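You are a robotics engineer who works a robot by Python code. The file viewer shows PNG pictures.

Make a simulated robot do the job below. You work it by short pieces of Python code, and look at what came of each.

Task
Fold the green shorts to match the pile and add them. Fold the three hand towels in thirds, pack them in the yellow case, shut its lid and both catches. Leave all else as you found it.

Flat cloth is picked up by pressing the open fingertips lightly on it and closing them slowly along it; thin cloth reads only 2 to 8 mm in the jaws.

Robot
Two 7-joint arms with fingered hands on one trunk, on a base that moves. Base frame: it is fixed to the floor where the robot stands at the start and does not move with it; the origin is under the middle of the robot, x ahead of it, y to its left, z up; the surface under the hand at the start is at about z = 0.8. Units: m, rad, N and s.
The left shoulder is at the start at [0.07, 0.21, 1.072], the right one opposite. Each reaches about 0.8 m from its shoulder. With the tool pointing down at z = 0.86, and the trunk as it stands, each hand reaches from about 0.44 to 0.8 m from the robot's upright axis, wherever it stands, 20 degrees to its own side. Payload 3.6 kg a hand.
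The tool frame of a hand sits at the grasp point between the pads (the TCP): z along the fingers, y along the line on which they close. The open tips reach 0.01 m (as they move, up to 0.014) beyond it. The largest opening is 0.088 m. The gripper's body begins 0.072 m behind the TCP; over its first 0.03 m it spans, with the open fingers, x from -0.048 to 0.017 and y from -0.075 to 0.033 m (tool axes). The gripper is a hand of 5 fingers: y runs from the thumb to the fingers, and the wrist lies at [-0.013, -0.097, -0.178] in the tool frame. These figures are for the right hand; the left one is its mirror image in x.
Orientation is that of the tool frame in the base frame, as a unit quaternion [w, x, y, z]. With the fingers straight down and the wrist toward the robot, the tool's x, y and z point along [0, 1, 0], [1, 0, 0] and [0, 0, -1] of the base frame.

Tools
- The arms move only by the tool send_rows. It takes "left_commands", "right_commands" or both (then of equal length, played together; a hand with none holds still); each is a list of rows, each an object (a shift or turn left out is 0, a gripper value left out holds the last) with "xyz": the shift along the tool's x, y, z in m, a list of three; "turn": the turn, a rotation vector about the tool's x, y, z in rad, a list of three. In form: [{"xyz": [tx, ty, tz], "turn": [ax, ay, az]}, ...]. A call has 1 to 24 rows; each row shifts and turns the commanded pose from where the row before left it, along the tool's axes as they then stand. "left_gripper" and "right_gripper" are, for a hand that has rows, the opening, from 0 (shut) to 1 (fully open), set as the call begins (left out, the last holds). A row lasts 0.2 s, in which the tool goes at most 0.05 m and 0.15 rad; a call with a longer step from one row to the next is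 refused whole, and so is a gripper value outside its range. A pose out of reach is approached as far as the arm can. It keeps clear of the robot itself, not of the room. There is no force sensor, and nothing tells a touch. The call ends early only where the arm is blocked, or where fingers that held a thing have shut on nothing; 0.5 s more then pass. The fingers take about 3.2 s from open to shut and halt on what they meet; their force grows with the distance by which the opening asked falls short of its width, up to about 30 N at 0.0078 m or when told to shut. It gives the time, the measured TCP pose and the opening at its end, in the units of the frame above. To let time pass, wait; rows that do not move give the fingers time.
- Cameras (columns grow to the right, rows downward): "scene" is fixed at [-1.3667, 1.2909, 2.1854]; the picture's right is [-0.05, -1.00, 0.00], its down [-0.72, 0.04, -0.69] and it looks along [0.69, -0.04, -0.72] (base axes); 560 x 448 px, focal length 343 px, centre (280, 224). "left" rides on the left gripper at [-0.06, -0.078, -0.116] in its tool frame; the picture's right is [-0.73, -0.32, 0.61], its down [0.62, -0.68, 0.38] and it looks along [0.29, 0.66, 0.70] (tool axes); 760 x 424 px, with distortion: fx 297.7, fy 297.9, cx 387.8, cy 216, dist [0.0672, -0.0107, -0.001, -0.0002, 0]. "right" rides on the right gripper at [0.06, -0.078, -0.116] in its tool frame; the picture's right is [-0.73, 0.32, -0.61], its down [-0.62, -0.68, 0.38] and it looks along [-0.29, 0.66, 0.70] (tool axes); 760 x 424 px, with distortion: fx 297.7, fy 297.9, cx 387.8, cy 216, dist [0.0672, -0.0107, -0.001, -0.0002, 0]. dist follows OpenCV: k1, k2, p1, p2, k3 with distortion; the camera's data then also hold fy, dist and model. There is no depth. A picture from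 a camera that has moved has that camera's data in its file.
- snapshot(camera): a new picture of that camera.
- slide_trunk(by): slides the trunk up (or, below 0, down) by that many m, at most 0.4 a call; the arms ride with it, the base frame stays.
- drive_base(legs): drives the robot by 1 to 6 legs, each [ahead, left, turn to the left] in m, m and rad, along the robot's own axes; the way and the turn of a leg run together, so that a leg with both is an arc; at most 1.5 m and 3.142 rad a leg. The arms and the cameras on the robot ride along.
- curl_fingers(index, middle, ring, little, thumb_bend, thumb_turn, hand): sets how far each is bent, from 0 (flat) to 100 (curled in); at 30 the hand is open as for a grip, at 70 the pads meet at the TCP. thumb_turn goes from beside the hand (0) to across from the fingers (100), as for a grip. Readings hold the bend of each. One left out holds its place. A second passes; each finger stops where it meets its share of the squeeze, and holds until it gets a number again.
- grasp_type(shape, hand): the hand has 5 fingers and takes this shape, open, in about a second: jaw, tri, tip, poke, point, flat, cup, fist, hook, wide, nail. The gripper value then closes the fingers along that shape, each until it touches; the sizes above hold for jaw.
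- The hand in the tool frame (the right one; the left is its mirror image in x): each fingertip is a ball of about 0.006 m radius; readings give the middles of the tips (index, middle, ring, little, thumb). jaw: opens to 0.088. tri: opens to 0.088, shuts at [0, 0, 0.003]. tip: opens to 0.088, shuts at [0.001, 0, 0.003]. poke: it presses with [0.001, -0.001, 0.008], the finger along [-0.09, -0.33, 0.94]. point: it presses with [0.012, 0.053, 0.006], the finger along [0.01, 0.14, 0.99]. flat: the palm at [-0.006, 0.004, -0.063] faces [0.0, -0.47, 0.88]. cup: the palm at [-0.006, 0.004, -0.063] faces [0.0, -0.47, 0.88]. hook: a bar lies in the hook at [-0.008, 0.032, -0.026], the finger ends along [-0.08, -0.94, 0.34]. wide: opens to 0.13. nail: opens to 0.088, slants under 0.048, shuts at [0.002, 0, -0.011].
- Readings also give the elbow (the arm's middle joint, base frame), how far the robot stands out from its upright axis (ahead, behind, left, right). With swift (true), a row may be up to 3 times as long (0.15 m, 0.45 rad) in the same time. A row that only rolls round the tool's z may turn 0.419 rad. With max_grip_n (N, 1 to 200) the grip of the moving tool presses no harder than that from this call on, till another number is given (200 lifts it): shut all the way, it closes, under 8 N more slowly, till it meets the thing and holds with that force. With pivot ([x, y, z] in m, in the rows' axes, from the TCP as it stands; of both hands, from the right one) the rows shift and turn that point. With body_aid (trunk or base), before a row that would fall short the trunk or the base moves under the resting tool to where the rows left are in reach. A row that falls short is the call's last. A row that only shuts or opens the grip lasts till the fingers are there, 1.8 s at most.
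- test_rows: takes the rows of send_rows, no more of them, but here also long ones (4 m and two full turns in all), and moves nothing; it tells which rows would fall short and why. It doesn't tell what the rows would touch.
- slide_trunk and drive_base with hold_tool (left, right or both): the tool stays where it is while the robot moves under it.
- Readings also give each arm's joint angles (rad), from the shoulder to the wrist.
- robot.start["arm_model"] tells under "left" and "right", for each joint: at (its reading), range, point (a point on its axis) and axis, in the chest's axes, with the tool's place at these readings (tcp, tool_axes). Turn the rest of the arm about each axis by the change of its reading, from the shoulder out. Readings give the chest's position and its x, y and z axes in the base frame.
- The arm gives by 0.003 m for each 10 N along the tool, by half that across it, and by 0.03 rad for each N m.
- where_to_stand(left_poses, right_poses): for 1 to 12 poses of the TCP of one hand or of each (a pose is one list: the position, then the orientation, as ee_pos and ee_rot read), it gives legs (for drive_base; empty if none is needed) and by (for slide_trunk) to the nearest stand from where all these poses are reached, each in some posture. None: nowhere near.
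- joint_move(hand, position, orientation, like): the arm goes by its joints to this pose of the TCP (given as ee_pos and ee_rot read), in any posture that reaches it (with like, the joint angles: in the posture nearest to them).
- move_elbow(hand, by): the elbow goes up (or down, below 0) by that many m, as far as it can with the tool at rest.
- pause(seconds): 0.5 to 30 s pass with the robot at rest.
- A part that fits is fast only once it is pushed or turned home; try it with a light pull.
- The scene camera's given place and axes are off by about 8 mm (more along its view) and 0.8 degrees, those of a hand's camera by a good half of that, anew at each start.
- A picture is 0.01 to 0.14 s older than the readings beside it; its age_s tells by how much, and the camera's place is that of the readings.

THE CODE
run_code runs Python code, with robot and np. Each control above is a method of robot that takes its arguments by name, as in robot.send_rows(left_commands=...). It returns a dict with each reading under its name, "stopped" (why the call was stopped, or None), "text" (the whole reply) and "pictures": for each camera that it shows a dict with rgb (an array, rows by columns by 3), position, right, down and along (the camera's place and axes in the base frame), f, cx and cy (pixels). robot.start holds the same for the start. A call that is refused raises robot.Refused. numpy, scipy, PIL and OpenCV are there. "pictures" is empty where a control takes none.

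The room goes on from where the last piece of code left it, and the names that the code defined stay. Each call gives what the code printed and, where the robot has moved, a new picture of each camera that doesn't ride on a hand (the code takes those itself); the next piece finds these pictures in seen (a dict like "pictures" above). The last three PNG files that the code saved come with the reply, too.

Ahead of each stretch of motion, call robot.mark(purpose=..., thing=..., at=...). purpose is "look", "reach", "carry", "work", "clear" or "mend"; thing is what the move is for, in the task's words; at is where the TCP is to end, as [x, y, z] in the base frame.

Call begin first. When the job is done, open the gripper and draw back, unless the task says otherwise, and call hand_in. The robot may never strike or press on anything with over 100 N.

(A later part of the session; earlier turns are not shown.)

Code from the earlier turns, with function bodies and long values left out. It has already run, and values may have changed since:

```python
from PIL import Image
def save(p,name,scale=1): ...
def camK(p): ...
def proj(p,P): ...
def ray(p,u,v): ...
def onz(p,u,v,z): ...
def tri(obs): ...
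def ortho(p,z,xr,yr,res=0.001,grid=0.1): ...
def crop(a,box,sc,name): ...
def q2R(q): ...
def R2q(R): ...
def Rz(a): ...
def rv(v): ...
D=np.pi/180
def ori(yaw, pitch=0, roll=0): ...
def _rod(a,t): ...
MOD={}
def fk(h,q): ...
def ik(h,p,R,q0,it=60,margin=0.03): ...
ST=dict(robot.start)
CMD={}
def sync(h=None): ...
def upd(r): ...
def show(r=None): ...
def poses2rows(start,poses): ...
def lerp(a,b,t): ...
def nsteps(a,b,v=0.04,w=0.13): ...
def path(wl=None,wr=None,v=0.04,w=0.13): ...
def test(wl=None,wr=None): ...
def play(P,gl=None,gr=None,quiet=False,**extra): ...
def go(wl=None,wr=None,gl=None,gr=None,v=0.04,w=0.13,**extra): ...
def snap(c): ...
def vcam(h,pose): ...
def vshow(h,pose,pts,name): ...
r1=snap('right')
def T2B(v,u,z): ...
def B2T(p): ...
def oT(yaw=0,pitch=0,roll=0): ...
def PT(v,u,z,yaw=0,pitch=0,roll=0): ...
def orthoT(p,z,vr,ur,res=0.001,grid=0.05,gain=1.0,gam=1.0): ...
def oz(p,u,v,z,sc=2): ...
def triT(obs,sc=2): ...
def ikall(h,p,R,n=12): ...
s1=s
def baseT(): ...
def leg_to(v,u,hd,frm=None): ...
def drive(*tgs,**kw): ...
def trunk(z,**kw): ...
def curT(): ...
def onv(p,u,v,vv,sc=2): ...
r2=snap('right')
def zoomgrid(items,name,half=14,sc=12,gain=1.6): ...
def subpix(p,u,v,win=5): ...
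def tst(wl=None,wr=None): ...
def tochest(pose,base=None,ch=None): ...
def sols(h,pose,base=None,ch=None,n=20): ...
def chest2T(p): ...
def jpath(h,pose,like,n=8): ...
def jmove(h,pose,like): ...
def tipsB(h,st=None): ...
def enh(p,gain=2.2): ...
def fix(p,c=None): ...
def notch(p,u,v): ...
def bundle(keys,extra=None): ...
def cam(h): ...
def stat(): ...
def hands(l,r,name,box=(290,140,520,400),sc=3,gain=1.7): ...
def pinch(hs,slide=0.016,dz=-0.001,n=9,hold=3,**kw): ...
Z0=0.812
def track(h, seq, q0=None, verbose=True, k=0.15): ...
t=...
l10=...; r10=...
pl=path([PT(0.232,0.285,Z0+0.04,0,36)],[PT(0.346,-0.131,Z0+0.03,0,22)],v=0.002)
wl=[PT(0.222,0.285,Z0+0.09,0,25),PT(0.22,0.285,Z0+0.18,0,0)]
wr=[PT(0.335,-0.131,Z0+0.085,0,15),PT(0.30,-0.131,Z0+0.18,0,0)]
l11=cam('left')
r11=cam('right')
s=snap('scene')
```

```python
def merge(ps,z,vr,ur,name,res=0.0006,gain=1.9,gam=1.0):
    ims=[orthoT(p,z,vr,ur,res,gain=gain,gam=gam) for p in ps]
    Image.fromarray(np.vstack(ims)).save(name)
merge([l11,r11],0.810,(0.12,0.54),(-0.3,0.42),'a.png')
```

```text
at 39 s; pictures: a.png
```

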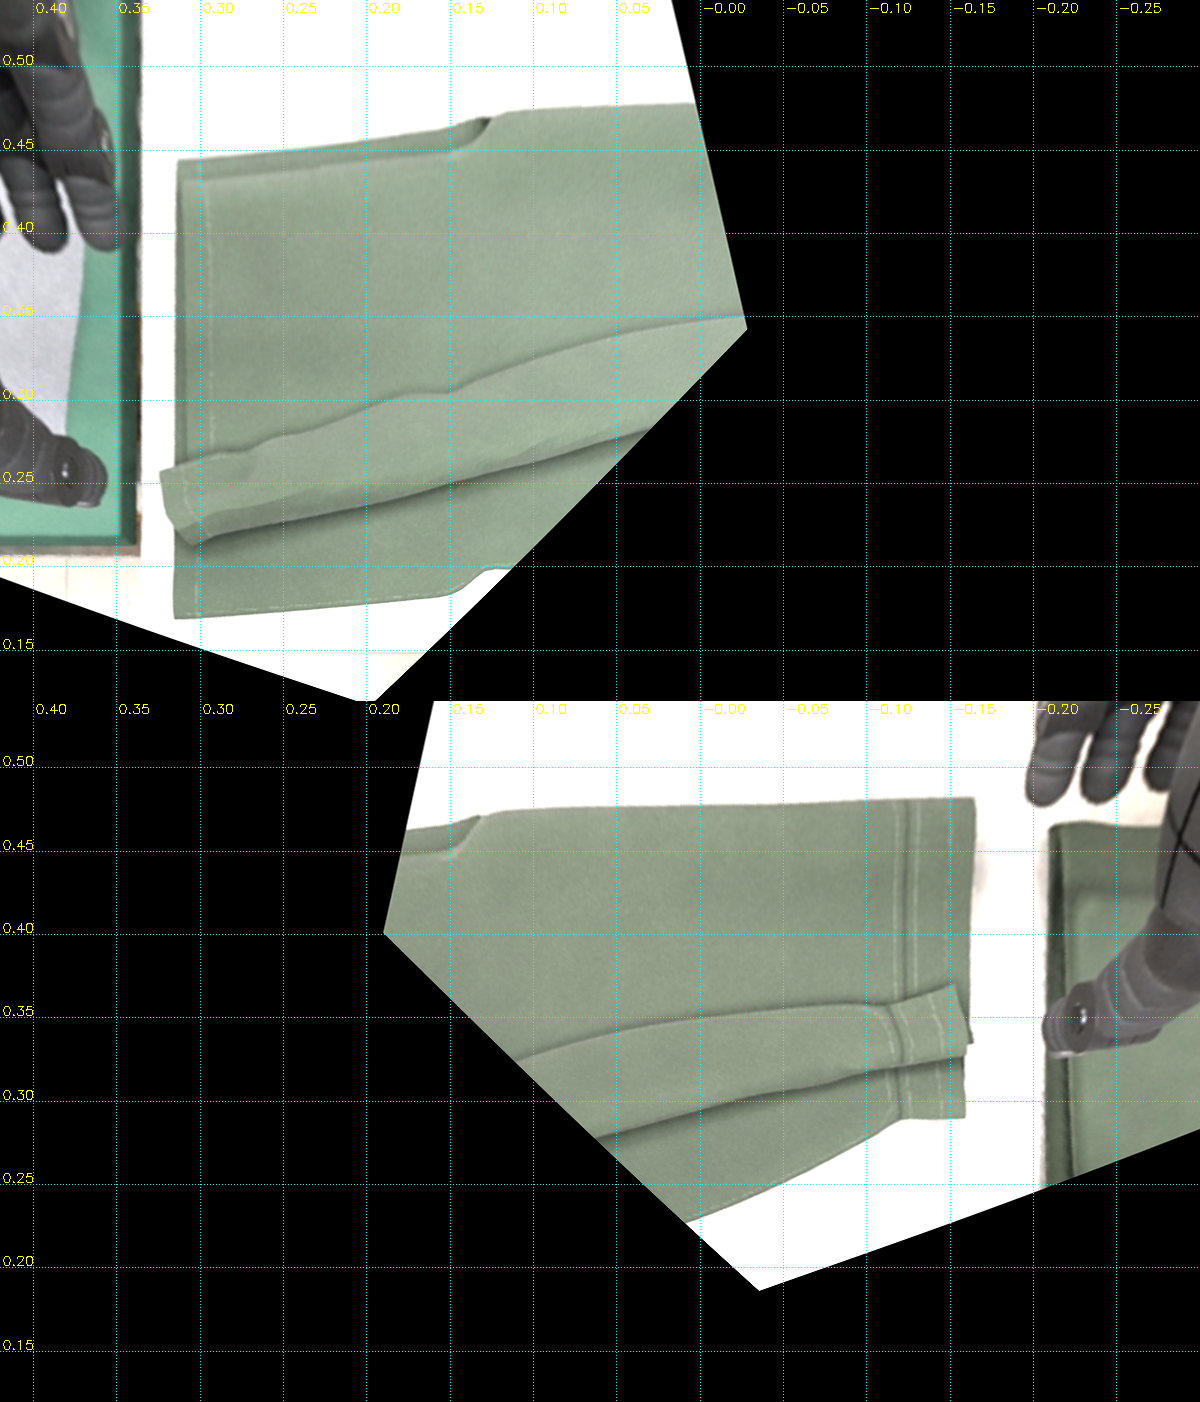

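```python
robot.mark(purpose='mend',thing='green shorts',at=[float(x) for x in T2B(0.16,0.18,0.818)])
wl=[PT(0.318,0.205,0.85,12),PT(0.318,0.205,0.818,12)];wr=[PT(0.375,-0.01,0.85,0),PT(0.375,-0.01,0.818,0)]
wl2=[PT(0.165,0.172,0.818,12)];wr2=[PT(0.215,-0.045,0.818,0)]
t=tst(wl+wl2,wr+wr2);print(t)
if 'short' not in t:
    go(wl,wr,gl=0,gr=0,v=[0.03,0.01],quiet=True);stat()
    l12=cam('left');r12=cam('right');save(l12,'l.png',2);save(r12,'r.png',2)
```

```text
every row is in reach
left [0.3172 0.2047 0.8177] err [-0.0008 -0.0003 -0.0003] rot [-0.    -0.004  0.003] op 0.0 tips [[-0.0063, 0.0034, 0.0038], [0.0089, 0.0006, 0.0035], [0.0, -0.0031, 0.0008]]
right [ 0.3744 -0.0109  0.8182] err [-0.0006 -0.0009  0.0002] rot [ 0.    -0.003 -0.006] op 0.0 tips [[0.0049, 0.0018, 0.0035], [-0.01, 0.0025, 0.003], [-0.0007, -0.0052, 0.0021]]
at 42 s; pictures: scene, l.png, r.png
```

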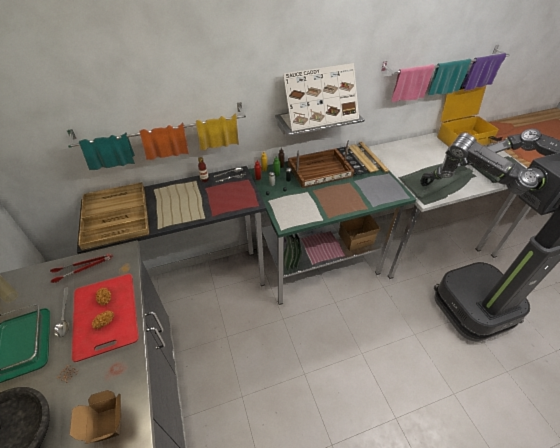

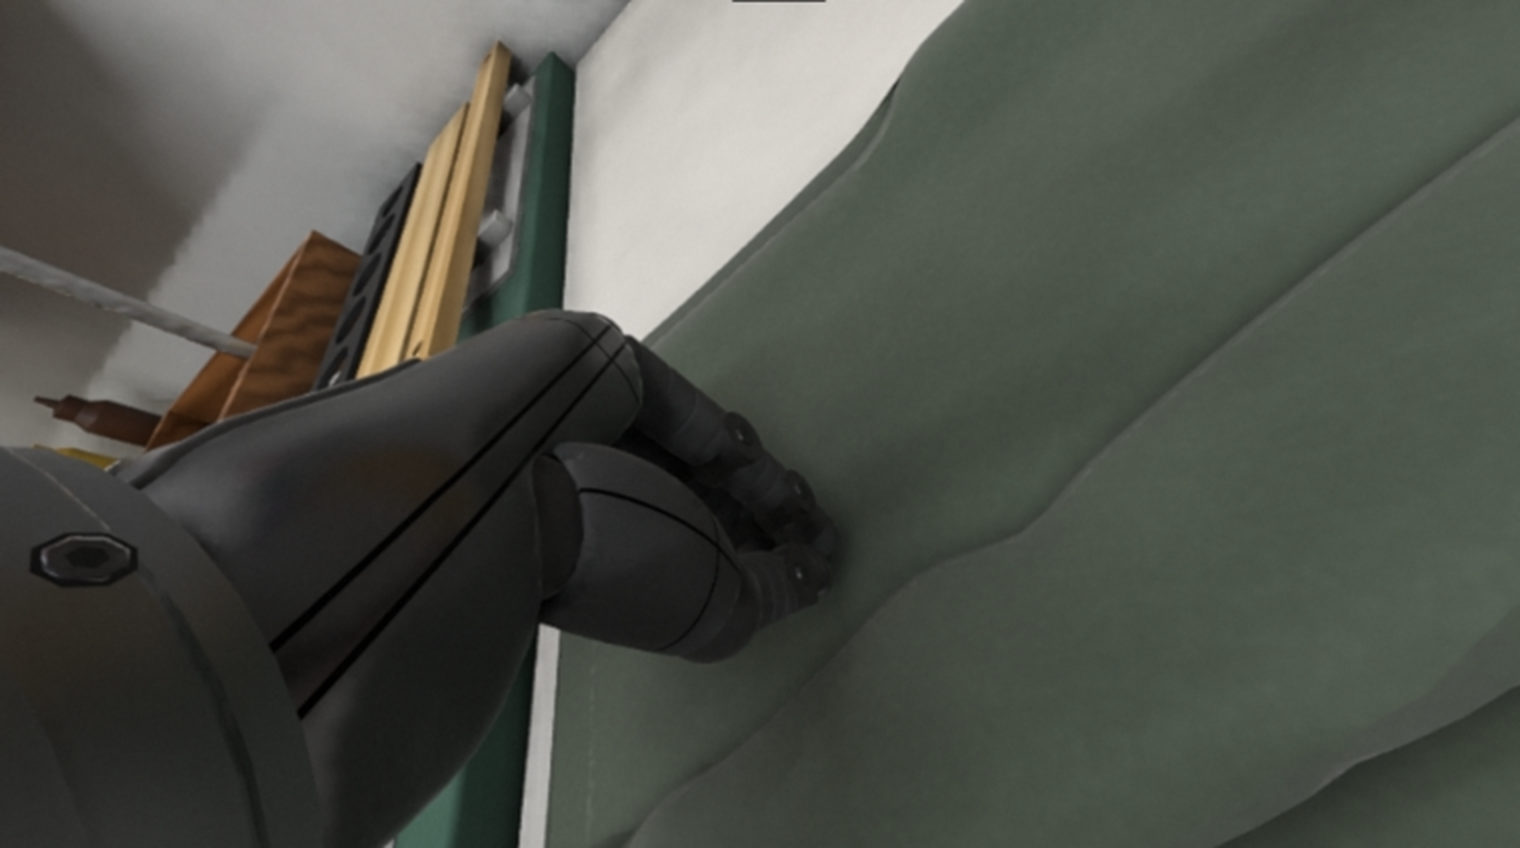

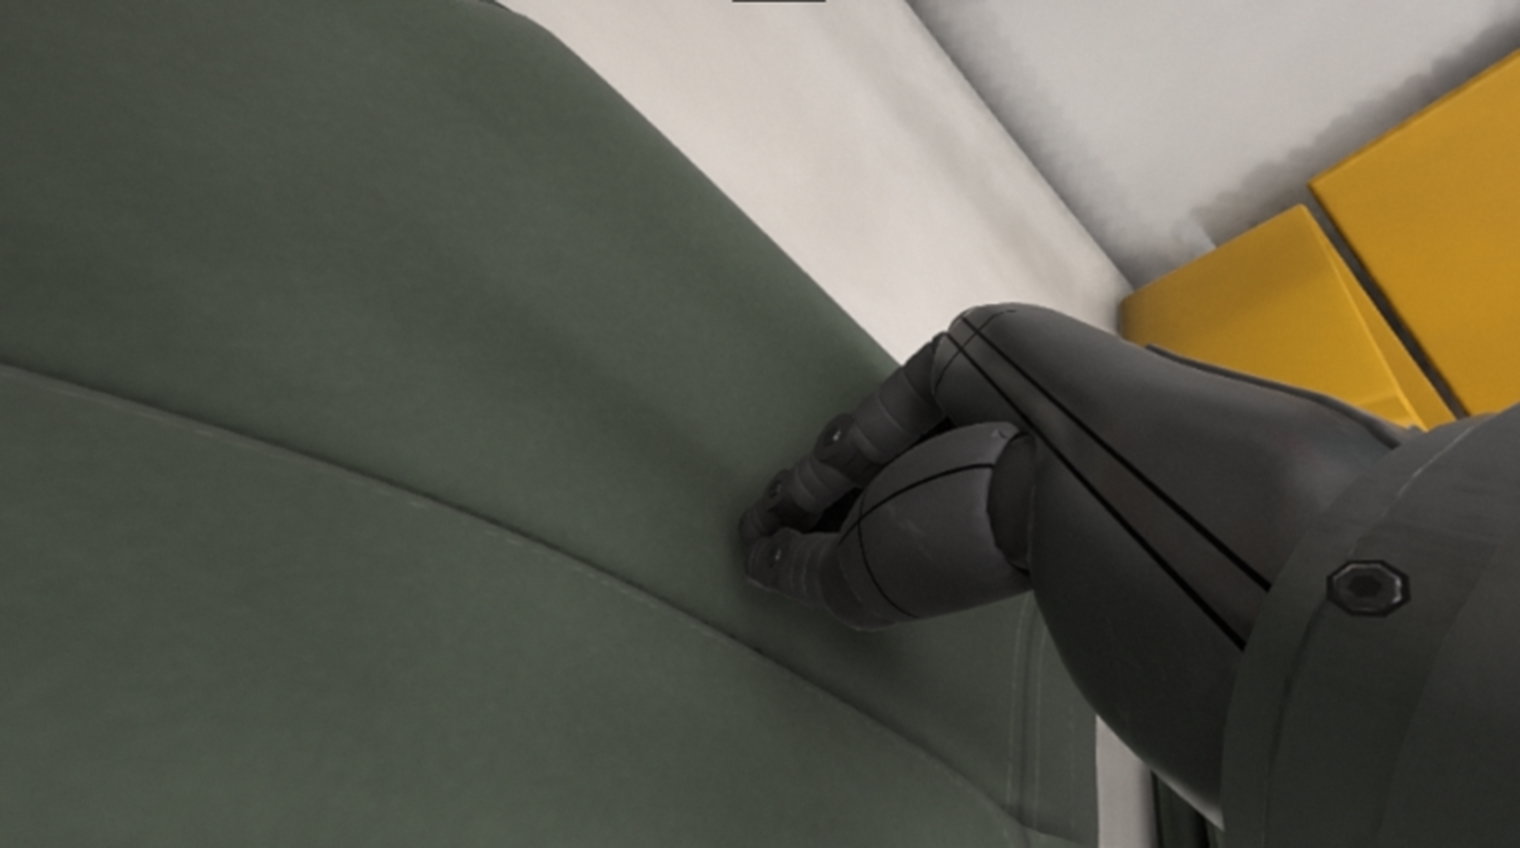

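```python
print('flap notch',triT([(l11,1165,351),(l12,1022,531)]),'crotch',triT([(l11,1013,174),(l12,899,80)]))
a=lerp(CMD['left'],wl2[0],0.42);b=lerp(CMD['right'],wr2[0],0.42)
go([a],[b],v=0.01,quiet=True);stat()
l13=cam('left');r13=cam('right');save(l13,'l.png',2);save(r13,'r.png',2)
```

```text
flap notch (array([0.3021, 0.1526, 0.8141]), [0.0005, 0.0005]) crotch (array([0.4562, 0.1296, 0.82  ]), [0.0003, 0.0003])
left [0.253  0.1903 0.8182] err [-0.0008 -0.0008  0.0002] rot [-0.001 -0.006  0.003] op 0.0 tips [[-0.0059, -0.0007, 0.0023], [0.0089, 0.0006, 0.0035], [0.0012, 0.0035, -0.0013]]
right [ 0.3078 -0.0254  0.8182] err [ 0.     -0.0007  0.0002] rot [-0.004 -0.002  0.002] op 0.0 tips [[0.0039, -0.0012, 0.0023], [-0.01, 0.0025, 0.003], [-0.001, 0.0028, -0.0012]]
at 44 s; pictures: scene, l.png, r.png
```

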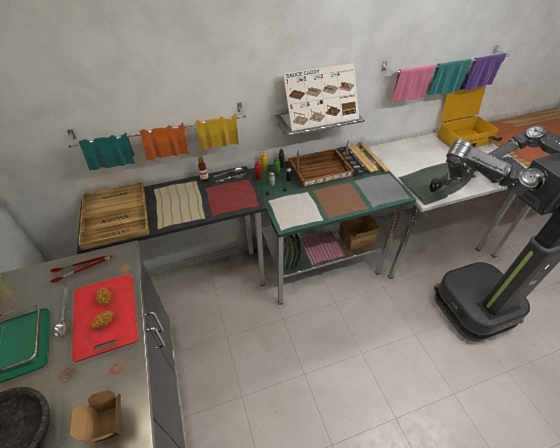

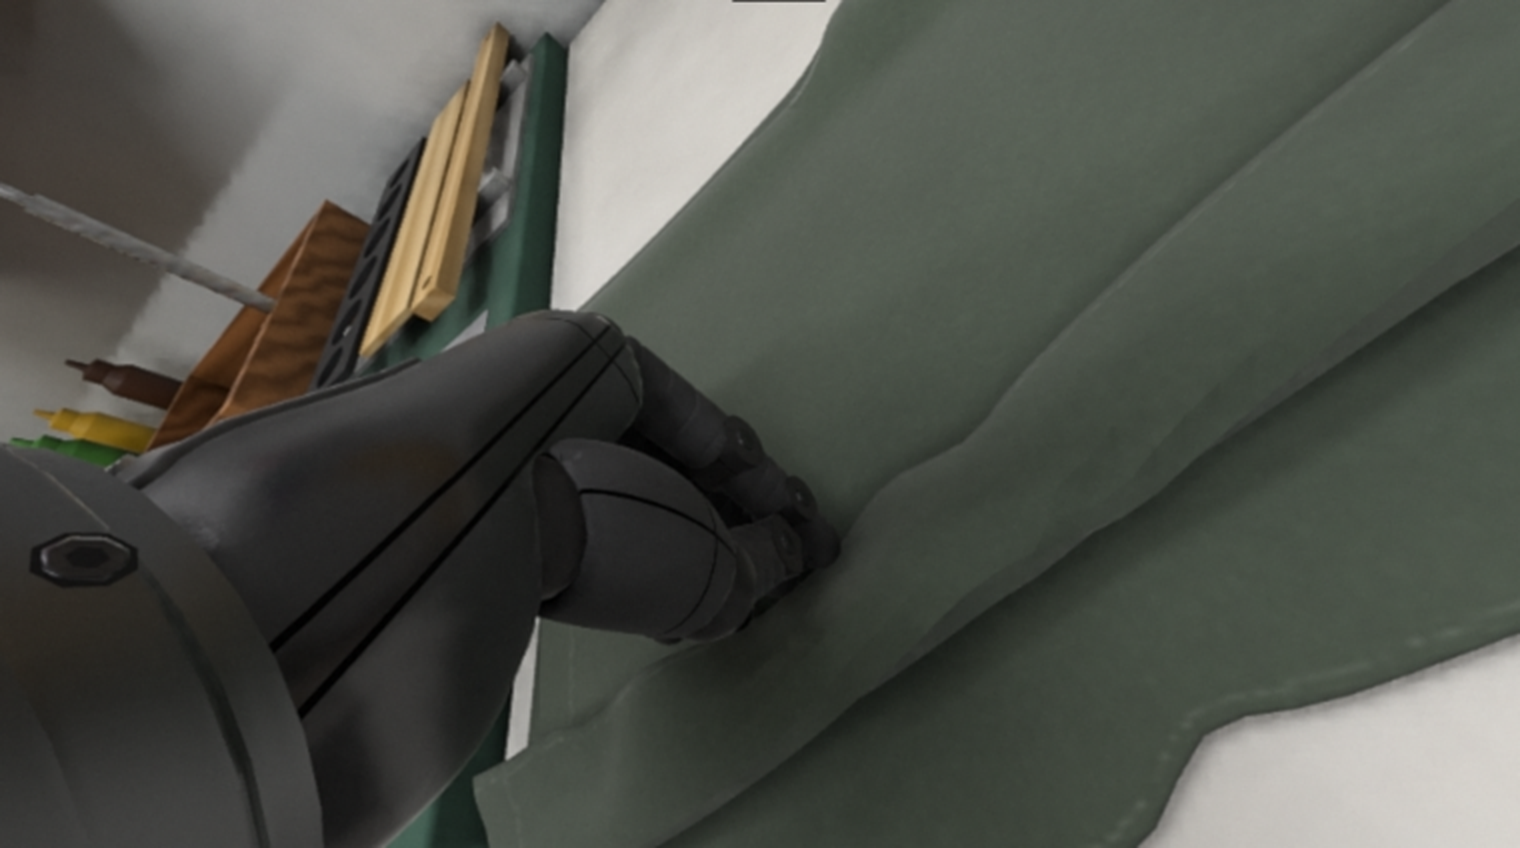

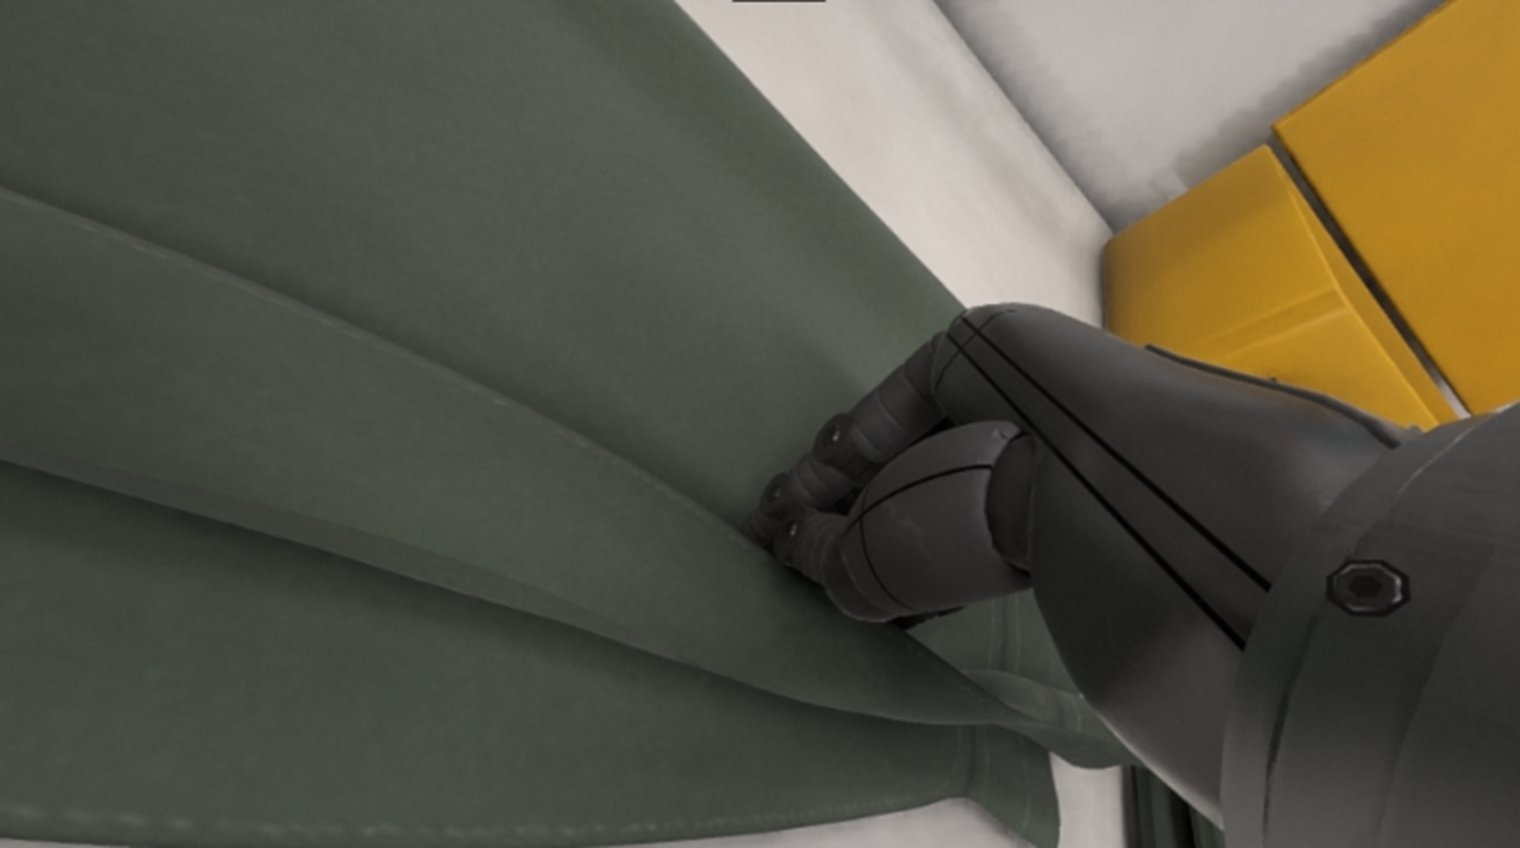

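```python
a=lerp(CMD['left'],wl2[0],0.7);b=lerp(CMD['right'],wr2[0],0.7)
go([a],[b],v=0.01,quiet=True);stat()
l14=cam('left');r14=cam('right');save(l14,'l.png',2);save(r14,'r.png',2)
```

```text
left [0.1909 0.1772 0.8177] err [-0.0007 -0.0005 -0.0003] rot [-0.001 -0.006  0.003] op 0.0 tips [[-0.0059, -0.0007, 0.0023], [0.0089, 0.0006, 0.0035], [0.0012, 0.0035, -0.0013]]
right [ 0.2429 -0.0394  0.8183] err [ 0.0001 -0.0005  0.0003] rot [-0.001 -0.002  0.002] op 0.0 tips [[0.0039, -0.0012, 0.0023], [-0.01, 0.0025, 0.003], [-0.001, 0.0028, -0.0012]]
at 46 s; pictures: scene, l.png, r.png
```

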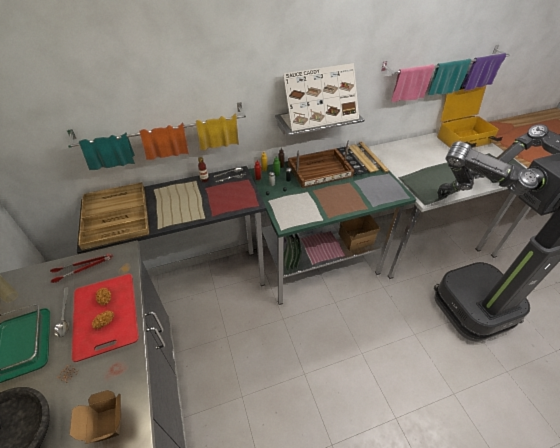

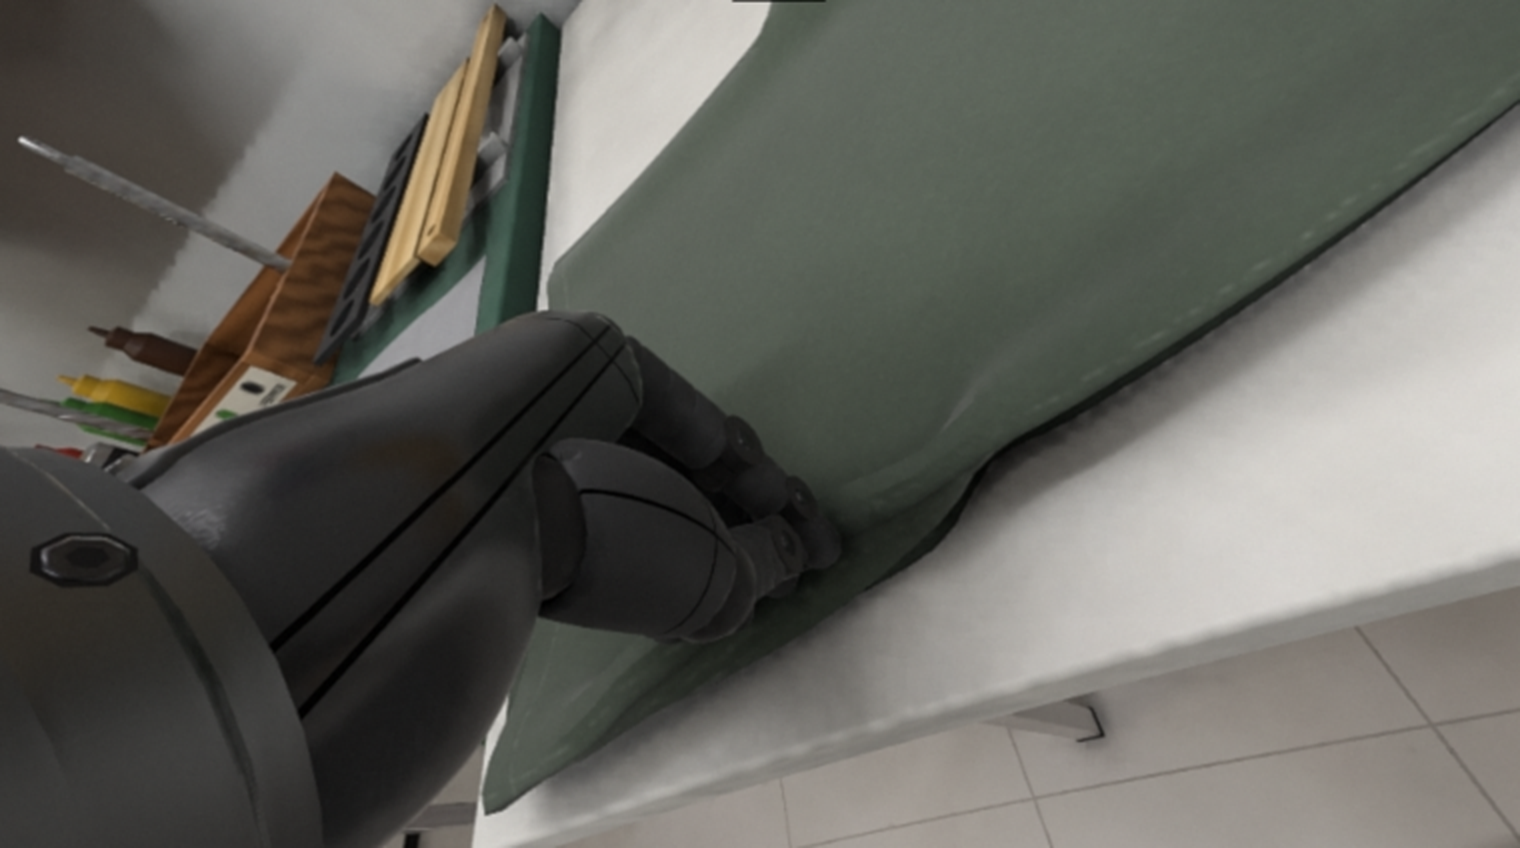

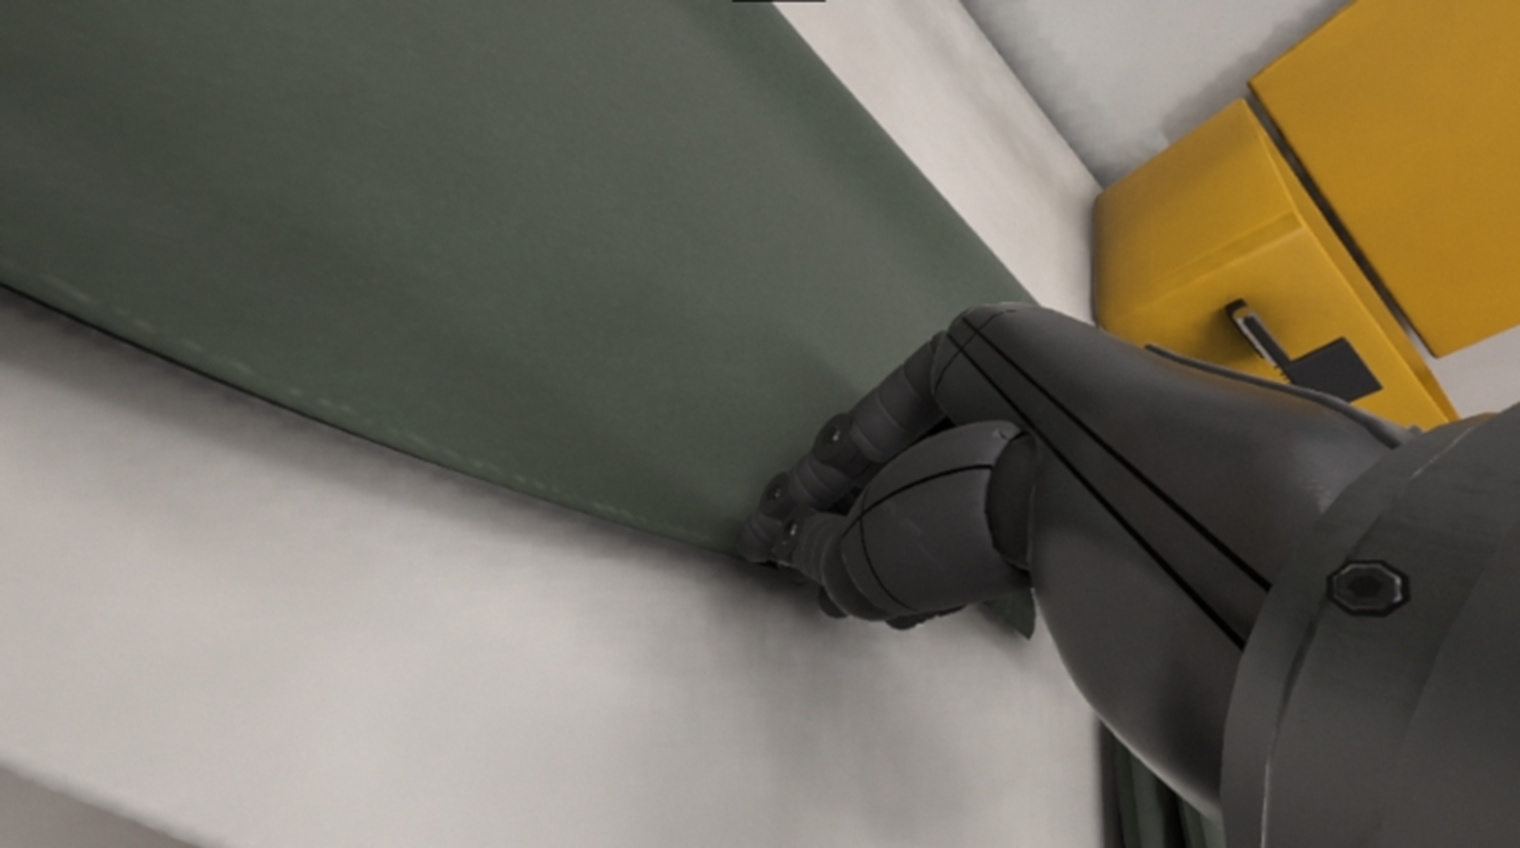

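```python
go([PT(0.165,0.172,0.819,12)],[PT(0.222,-0.044,0.82,0)],v=0.01,quiet=True)
robot.mark(purpose='clear',thing='green shorts',at=[float(x) for x in T2B(0.2,0.25,1.0)])
wl=[PT(0.16,0.175,0.86,10),PT(0.20,0.27,1.0,-15)];wr=[PT(0.215,-0.05,0.86,0),PT(0.22,-0.20,1.0,0)]
t=tst(wl,wr);print(t)
if 'short' not in t:
    go(wl,wr,gl=0.55,gr=0.55,v=0.03,quiet=True);stat()
l15=cam('left');r15=cam('right');save(r15,'r.png',2)
merge([l15,r15],0.810,(0.12,0.54),(-0.45,0.42),'a.png',res=0.0007)
```

```text
every row is in reach
left [0.1989 0.2693 0.9993] err [-0.0011 -0.0007 -0.0007] rot [ 0.001 -0.004  0.   ] op 0.0477 tips [[-0.0048, 0.0293, 0.0038], [0.0099, 0.0294, 0.004], [0.0002, -0.0307, 0.0028]]
right [ 0.2192 -0.2002  1.0005] err [-0.0008 -0.0002  0.0005] rot [-0.003 -0.     0.002] op 0.048 tips [[0.0045, 0.0295, 0.0041], [-0.0095, 0.0309, 0.0031], [0.0005, -0.0299, 0.0018]]
at 49 s; pictures: scene, r.png, a.png
```

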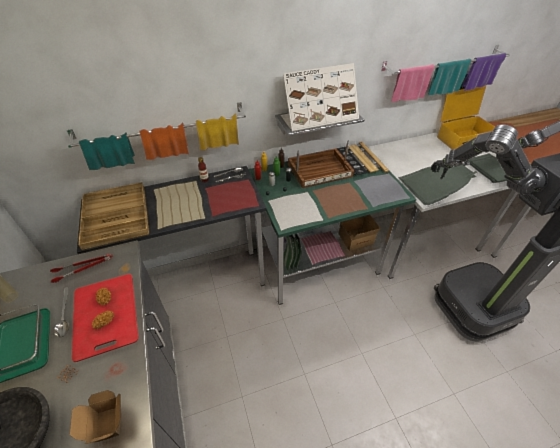

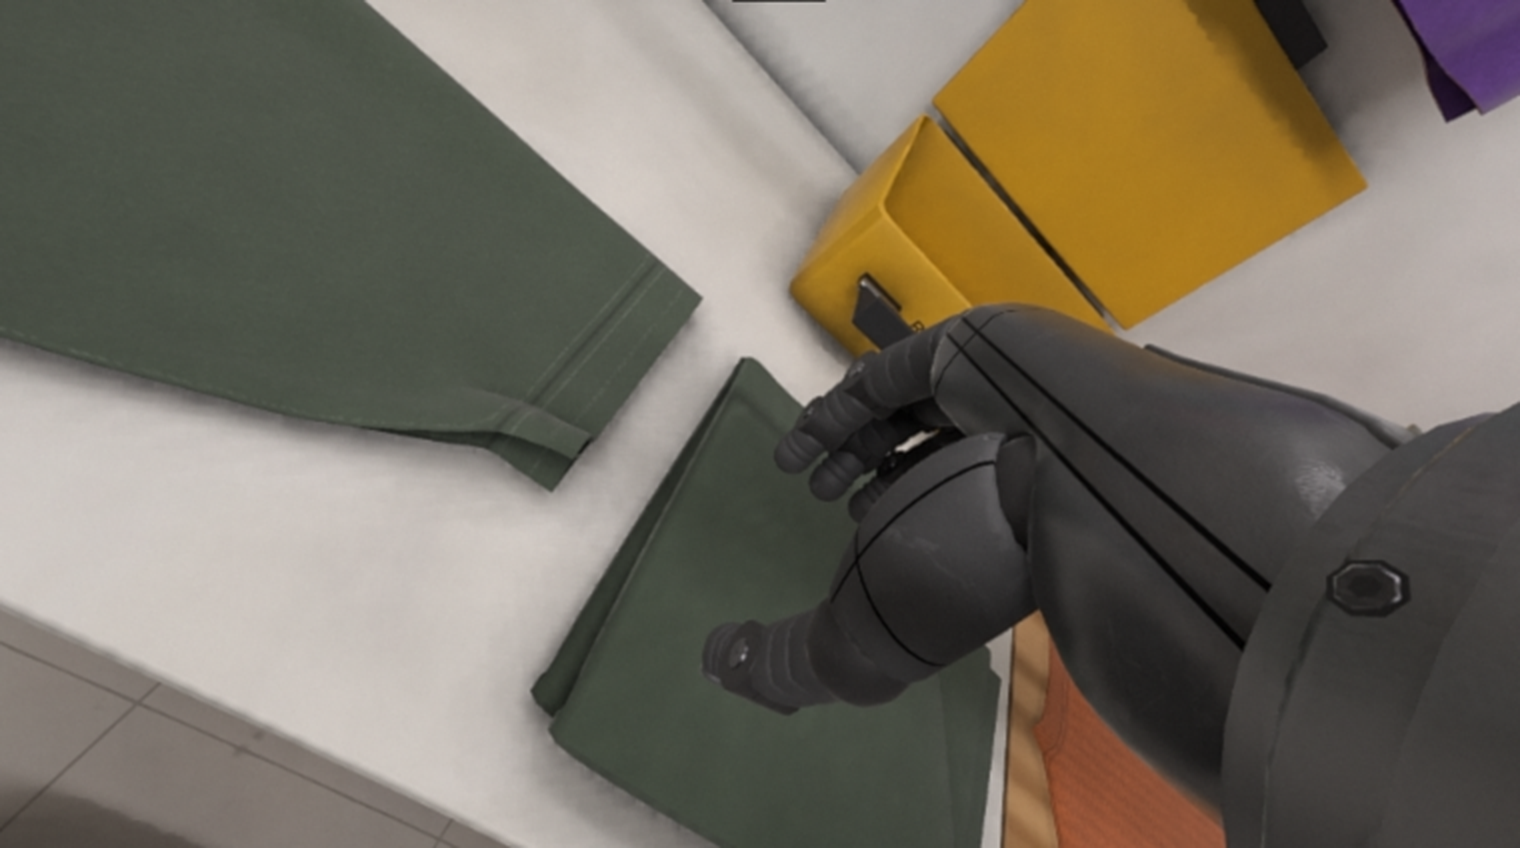

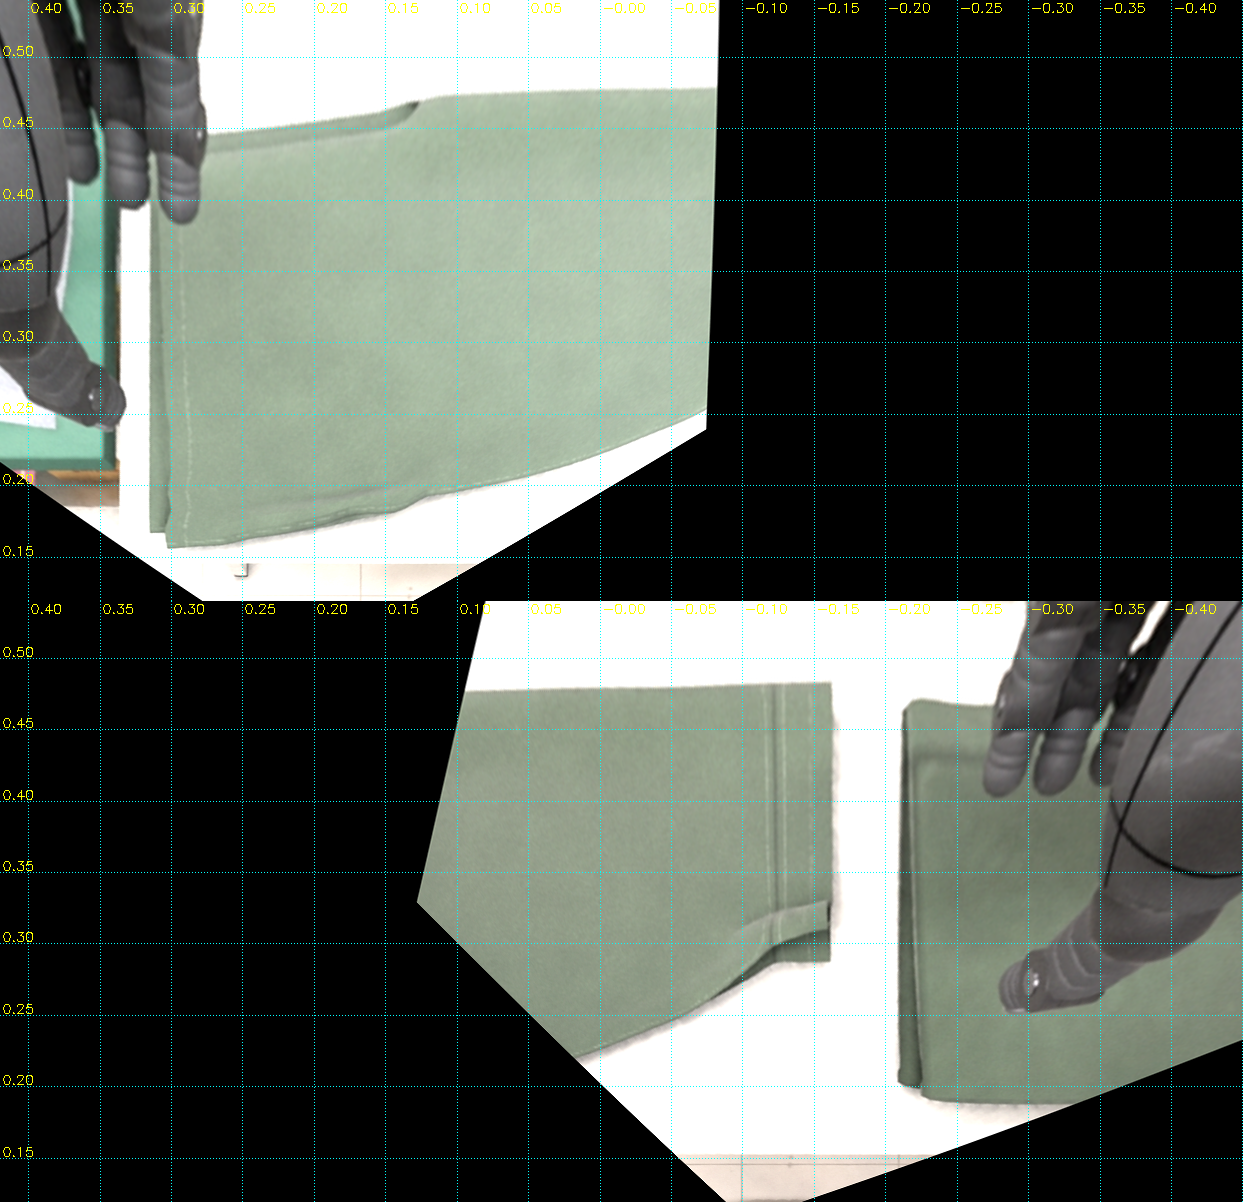

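```python
robot.mark(purpose='mend',thing='green shorts',at=[float(x) for x in T2B(0.245,-0.132,0.8185)])
wr=[PT(0.318,-0.132,0.85),PT(0.318,-0.132,0.8185),PT(0.245,-0.132,0.8185),PT(0.235,-0.13,0.85),PT(0.24,-0.11,0.96)]
t=tst(None,wr);print(t)
if 'short' not in t:
    go(None,wr,v=[0.035,0.012,0.01,0.02,0.035],quiet=True);stat()
r16=cam('right');save(r16,'r.png',2)
print('top waist corner',triT([(fix(r1),243,465),(fix(r2),528,688),(r15,749,357),(r11,783,487)]))
print('top waist corner R',triT([(fix(r1),615,395),(s,(903/7+360)*2,(375/7+100)*2)]))
```

```text
every row is in reach
left [0.1989 0.2698 0.9992] err [-0.0011 -0.0002 -0.0008] rot [ 0.001 -0.004 -0.003] op 0.0477 tips [[-0.0048, 0.0293, 0.0038], [0.0099, 0.0294, 0.004], [0.0002, -0.0307, 0.0028]]
right [ 0.2391 -0.1107  0.9602] err [-0.0009 -0.0007  0.0002] rot [-0.001 -0.002  0.002] op 0.0477 tips [[0.0045, 0.0295, 0.0041], [-0.01, 0.0297, 0.0033], [0.0005, -0.0299, 0.0018]]
top waist corner (array([ 0.4578, -0.2124,  0.818 ]), [0.0036, 0.0008, 0.0028, 0.0037])
top waist corner R (array([ 0.4672, -0.4177,  0.7868]), [0.0064, 0.0064])
at 54 s; pictures: scene, r.png
```

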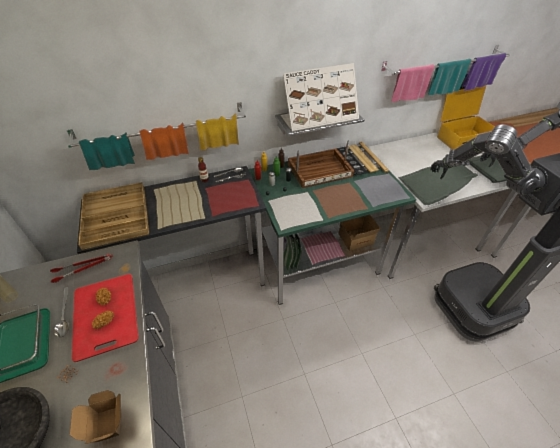

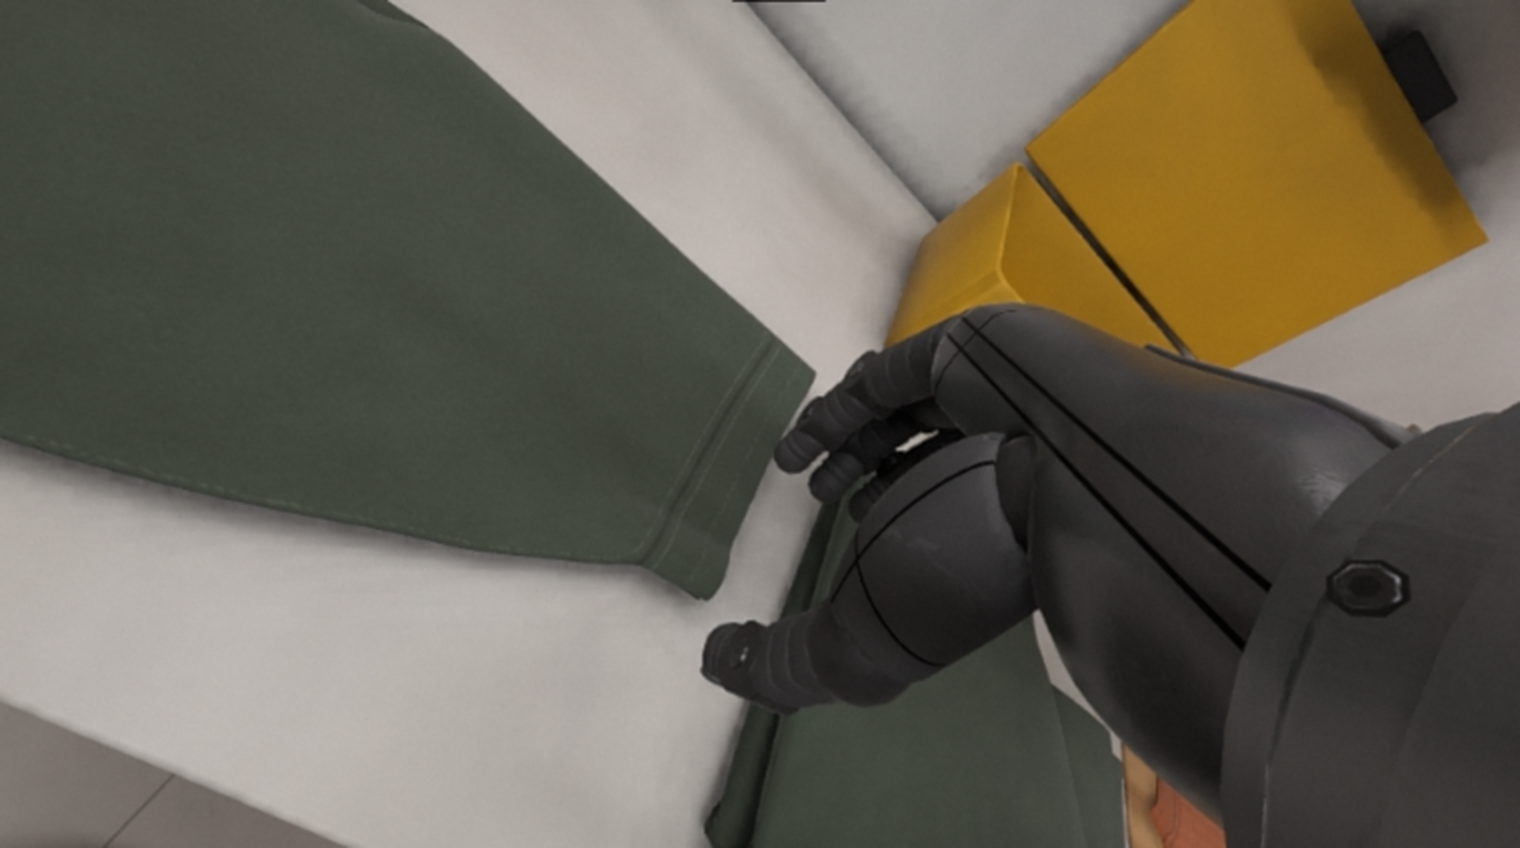

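```python
print(ST['left_joint angles'],ST['right_joint angles'],ST['trunk travel left (down, up)'])
QN=np.array([1.0,0.8,-1.0,1.7,0.8,-1.1,0.7])
def marg(h,q):
    m=MOD[h]['rg'];return float(np.min(np.minimum(q-m[:,0],m[:,1]-q)))
def settle(h,pose,base,ch,q0):
    p,R=tochest(pose,base,ch);q,e=ik(h,p,R,q0,it=150)
    for i in range(6): q,e2=track(h,[(pose,base,ch)],q,verbose=False,k=0.5)
    return q,max(e2,0)
GL=PT(0.432,0.111,0.815,-90);GR=PT(0.225,0.111,0.815,-90)
import itertools
for b in((-0.15,0.42,-45),(-0.15,0.30,-45),(-0.15,0.50,-60),(-0.15,0.40,-60),(-0.12,0.25,-30),(-0.17,0.55,-75)):
  for ch in(1.17,):
    ql,el=settle('left',GL,b,ch,QN);qr,er=settle('right',GR,b,ch,QN);qr2,er2=settle('right',GR,b,ch,ST['right_joint angles'])
    print(b,'L',np.round(ql,2),round(el,3),'\n    R',np.round(qr,2),round(er,3),'elb',np.round(fk('right',qr)[2][3],2),'wr',np.round(fk('right',qr)[2][5],2),'Lwr',np.round(fk('left',ql)[2][5],2),'\n    Rold',np.round(qr2,2),round(er2,3))
```

```text
[-0.155, 2.496, -0.41, 2.26, 0.351, 0.024, 1.847] [1.957, 0.415, -2.061, 2.168, -2.135, 1.248, -1.232] [-0.703, 0.237]
(-0.15, 0.42, -45) L [ 1.02  0.63 -1.16  1.13  1.43 -0.84 -0.47] 0.0 
    R [ 1.67 -0.26 -2.32  1.39  1.39 -1.32  2.51] 0.0 elb [ 0.36 -0.11  0.01] wr [ 0.41  0.11 -0.18] Lwr [ 0.57  0.27 -0.18] 
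    Rold [ 1.68 -0.26 -2.33  1.39 -1.74  1.31 -0.63] 0.0
(-0.15, 0.3, -45) L [ 0.86  1.   -1.12  1.5   1.51 -0.78 -0.48] 0.0 
    R [ 1.63 -0.4  -2.21  1.43  1.4  -1.41  2.67] 0.022 elb [ 0.34 -0.07 -0.  ] wr [ 0.33  0.17 -0.17] Lwr [ 0.49  0.36 -0.18] 
    Rold [ 1.63 -0.4  -2.21  1.43 -1.74  1.41 -0.47] 0.022
(-0.15, 0.5, -60) L [ 0.96  0.8  -1.09  1.11  1.43 -0.8  -0.39] 0.0 
    R [ 1.45 -0.37 -2.12  0.97  1.13 -1.35  2.07] 0.0 elb [ 0.34 -0.08 -0.05] wr [ 0.43  0.17 -0.18] Lwr [ 0.55  0.37 -0.18] 
    Rold [ 1.46 -0.37 -2.14  0.97 -1.98  1.33 -1.07] 0.0
(-0.15, 0.4, -60) L [ 0.78  1.13 -1.06  1.47  1.49 -0.7  -0.34] 0.0 
    R [ 1.48 -0.4  -2.1   1.22  1.13 -1.41  2.31] 0.023 elb [ 0.34 -0.07 -0.04] wr [ 0.35  0.19 -0.17] Lwr [ 0.46  0.42 -0.18] 
    Rold [ 1.48 -0.4  -2.1   1.22 -2.01  1.41 -0.84] 0.023
(-0.12, 0.25, -30) L [ 0.96  0.78 -1.23  1.5   1.45 -0.85 -0.5 ] 0.0 
    R [ 1.76 -0.4  -2.32  1.62  1.63 -1.39  2.98] 0.0 elb [ 0.34 -0.07  0.03] wr [ 0.31  0.13 -0.18] Lwr [ 0.51  0.25 -0.18] 
    Rold [ 1.76 -0.4  -2.32  1.62 -1.51  1.39 -0.16] 0.0
(-0.17, 0.55, -75) L [ 0.84  1.04 -0.98  1.06  1.58 -0.74 -0.47] 0.0 
    R [ 1.24 -0.4  -1.83  0.89  0.74 -1.29  1.81] 0.08 elb [ 0.32 -0.07 -0.1 ] wr [ 0.41  0.2  -0.18] Lwr [ 0.49  0.5  -0.18] 
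    Rold [ 1.18 -0.4  -1.74  0.77 -2.49  1.36 -1.38] 0.101
at 54 s; pictures: none, as the robot has not moved
```

```python
def rotpair(pose,c,ang,dc=(0,0,0)):
    c=T2B(*c);return (c+Rz(ang*D)@(pose[0]-c)+T2B(*dc),Rz(ang*D)@pose[1])
def ride(pose,b0,b1,dz=0):
    p=pose[0]-T2B(b0[0],b0[1],0);R=Rz((b1[2]-b0[2])*D);return (T2B(b1[0],b1[1],dz)+R@p,R@pose[1])
def up(pose,dz): return (pose[0]+np.array([0,0,dz]),pose[1])
for b,ch in(((-0.14,0.44,-45),1.17),((-0.14,0.44,-40),1.17),((-0.13,0.40,-38),1.2)):
    print(b,ch)
    for h,G in(('left',GL),('right',GR)):
        q,e=settle(h,G,b,ch,QN);print(' ',h,np.round(q,2),round(e,3))
        track(h,[(up(G,0.10),b,ch)],q)
bp=(-0.20,-0.37,0)
for ch in(1.28,1.37):
  for h,u in(('left',-0.265),('right',-0.472)):
    q,e=settle(h,PT(0.47,u,1.11),bp,ch,QN);print(ch,h,np.round(q,2),round(e,3))
    track(h,[(PT(0.33,u,1.0,0,20),bp,ch),(PT(0.2,u,0.85,0,50),bp,ch)],q)
```

```text
(-0.14, 0.44, -45) 1.17
  left [ 1.03  0.57 -1.17  1.09  1.4  -0.84 -0.44] 0.0
   left [ 1.19  0.66 -1.17  1.26  1.42 -1.01 -0.3 ] err 0.000 elbow [ 0.31  0.37 -0.08]
  right [ 1.69 -0.2  -2.34  1.44  1.36 -1.3   2.52] 0.0
   right [ 1.97 -0.17 -2.27  1.58  1.56 -1.32  2.45] err 0.000 elbow [ 0.35 -0.14  0.1 ]
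(-0.14, 0.44, -40) 1.17
  left [ 1.08  0.41 -1.19  0.95  1.42 -0.86 -0.53] 0.0
   left [ 1.23  0.5  -1.2   1.14  1.43 -1.01 -0.36] err 0.000 elbow [ 0.34  0.33 -0.08]
  right [ 1.73 -0.12 -2.38  1.53  1.37 -1.28  2.59] 0.0
   right [ 2.01 -0.08 -2.32  1.67  1.57 -1.3   2.51] err 0.000 elbow [ 0.35 -0.17  0.11]
(-0.13, 0.4, -38) 1.2
  left [ 1.    0.48 -1.22  1.07  1.41 -0.81 -0.51] 0.0
   left [ 1.15  0.58 -1.21  1.28  1.4  -0.96 -0.33] err 0.000 elbow [ 0.32  0.35 -0.1 ]
  right [ 1.66 -0.17 -2.4   1.55  1.35 -1.31  2.72] 0.0
   right [ 1.96 -0.14 -2.33  1.73  1.55 -1.31  2.66] err 0.000 elbow [ 0.35 -0.15  0.1 ]
1.28 left [ 1.62  0.45 -1.62  1.29  1.11 -1.14  0.96] 0.0
   left [ 1.41  0.71 -1.89  2.07  0.2  -1.3   1.76] err 0.000 elbow [ 0.31  0.39 -0.05]
   left [ 0.25  0.64 -1.47  1.78 -1.27 -1.35  1.96] err 0.000 elbow [ 0.14  0.37 -0.25]
1.28 right [ 1.63  0.43 -1.64  1.28  1.11 -1.14  0.97] 0.0
   right [ 1.43  0.68 -1.91  2.07  0.21 -1.31  1.78] err 0.000 elbow [ 0.32 -0.38 -0.05]
   right [ 0.23  0.62 -1.44  1.77 -1.28 -1.34  1.94] err 0.000 elbow [ 0.13 -0.37 -0.26]
1.37 left [ 1.32  0.42 -1.42  1.24  0.84 -1.12  0.93] 0.0
   left [ 0.96  0.68 -1.62  1.88 -0.07 -1.2   1.64] err 0.000 elbow [ 0.28  0.38 -0.15]
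   left [ 0.23  0.46 -1.51  1.33 -1.36 -1.33  2.24] err 0.000 elbow [ 0.14  0.32 -0.28]
1.37 right [ 1.33  0.41 -1.43  1.24  0.84 -1.12  0.94] 0.0
   right [ 0.98  0.66 -1.64  1.87 -0.06 -1.22  1.65] err 0.000 elbow [ 0.28 -0.38 -0.15]
   right [ 0.24  0.45 -1.52  1.32 -1.35 -1.34  2.23] err 0.000 elbow [ 0.14 -0.32 -0.28]
at 54 s; pictures: none, as the robot has not moved
```

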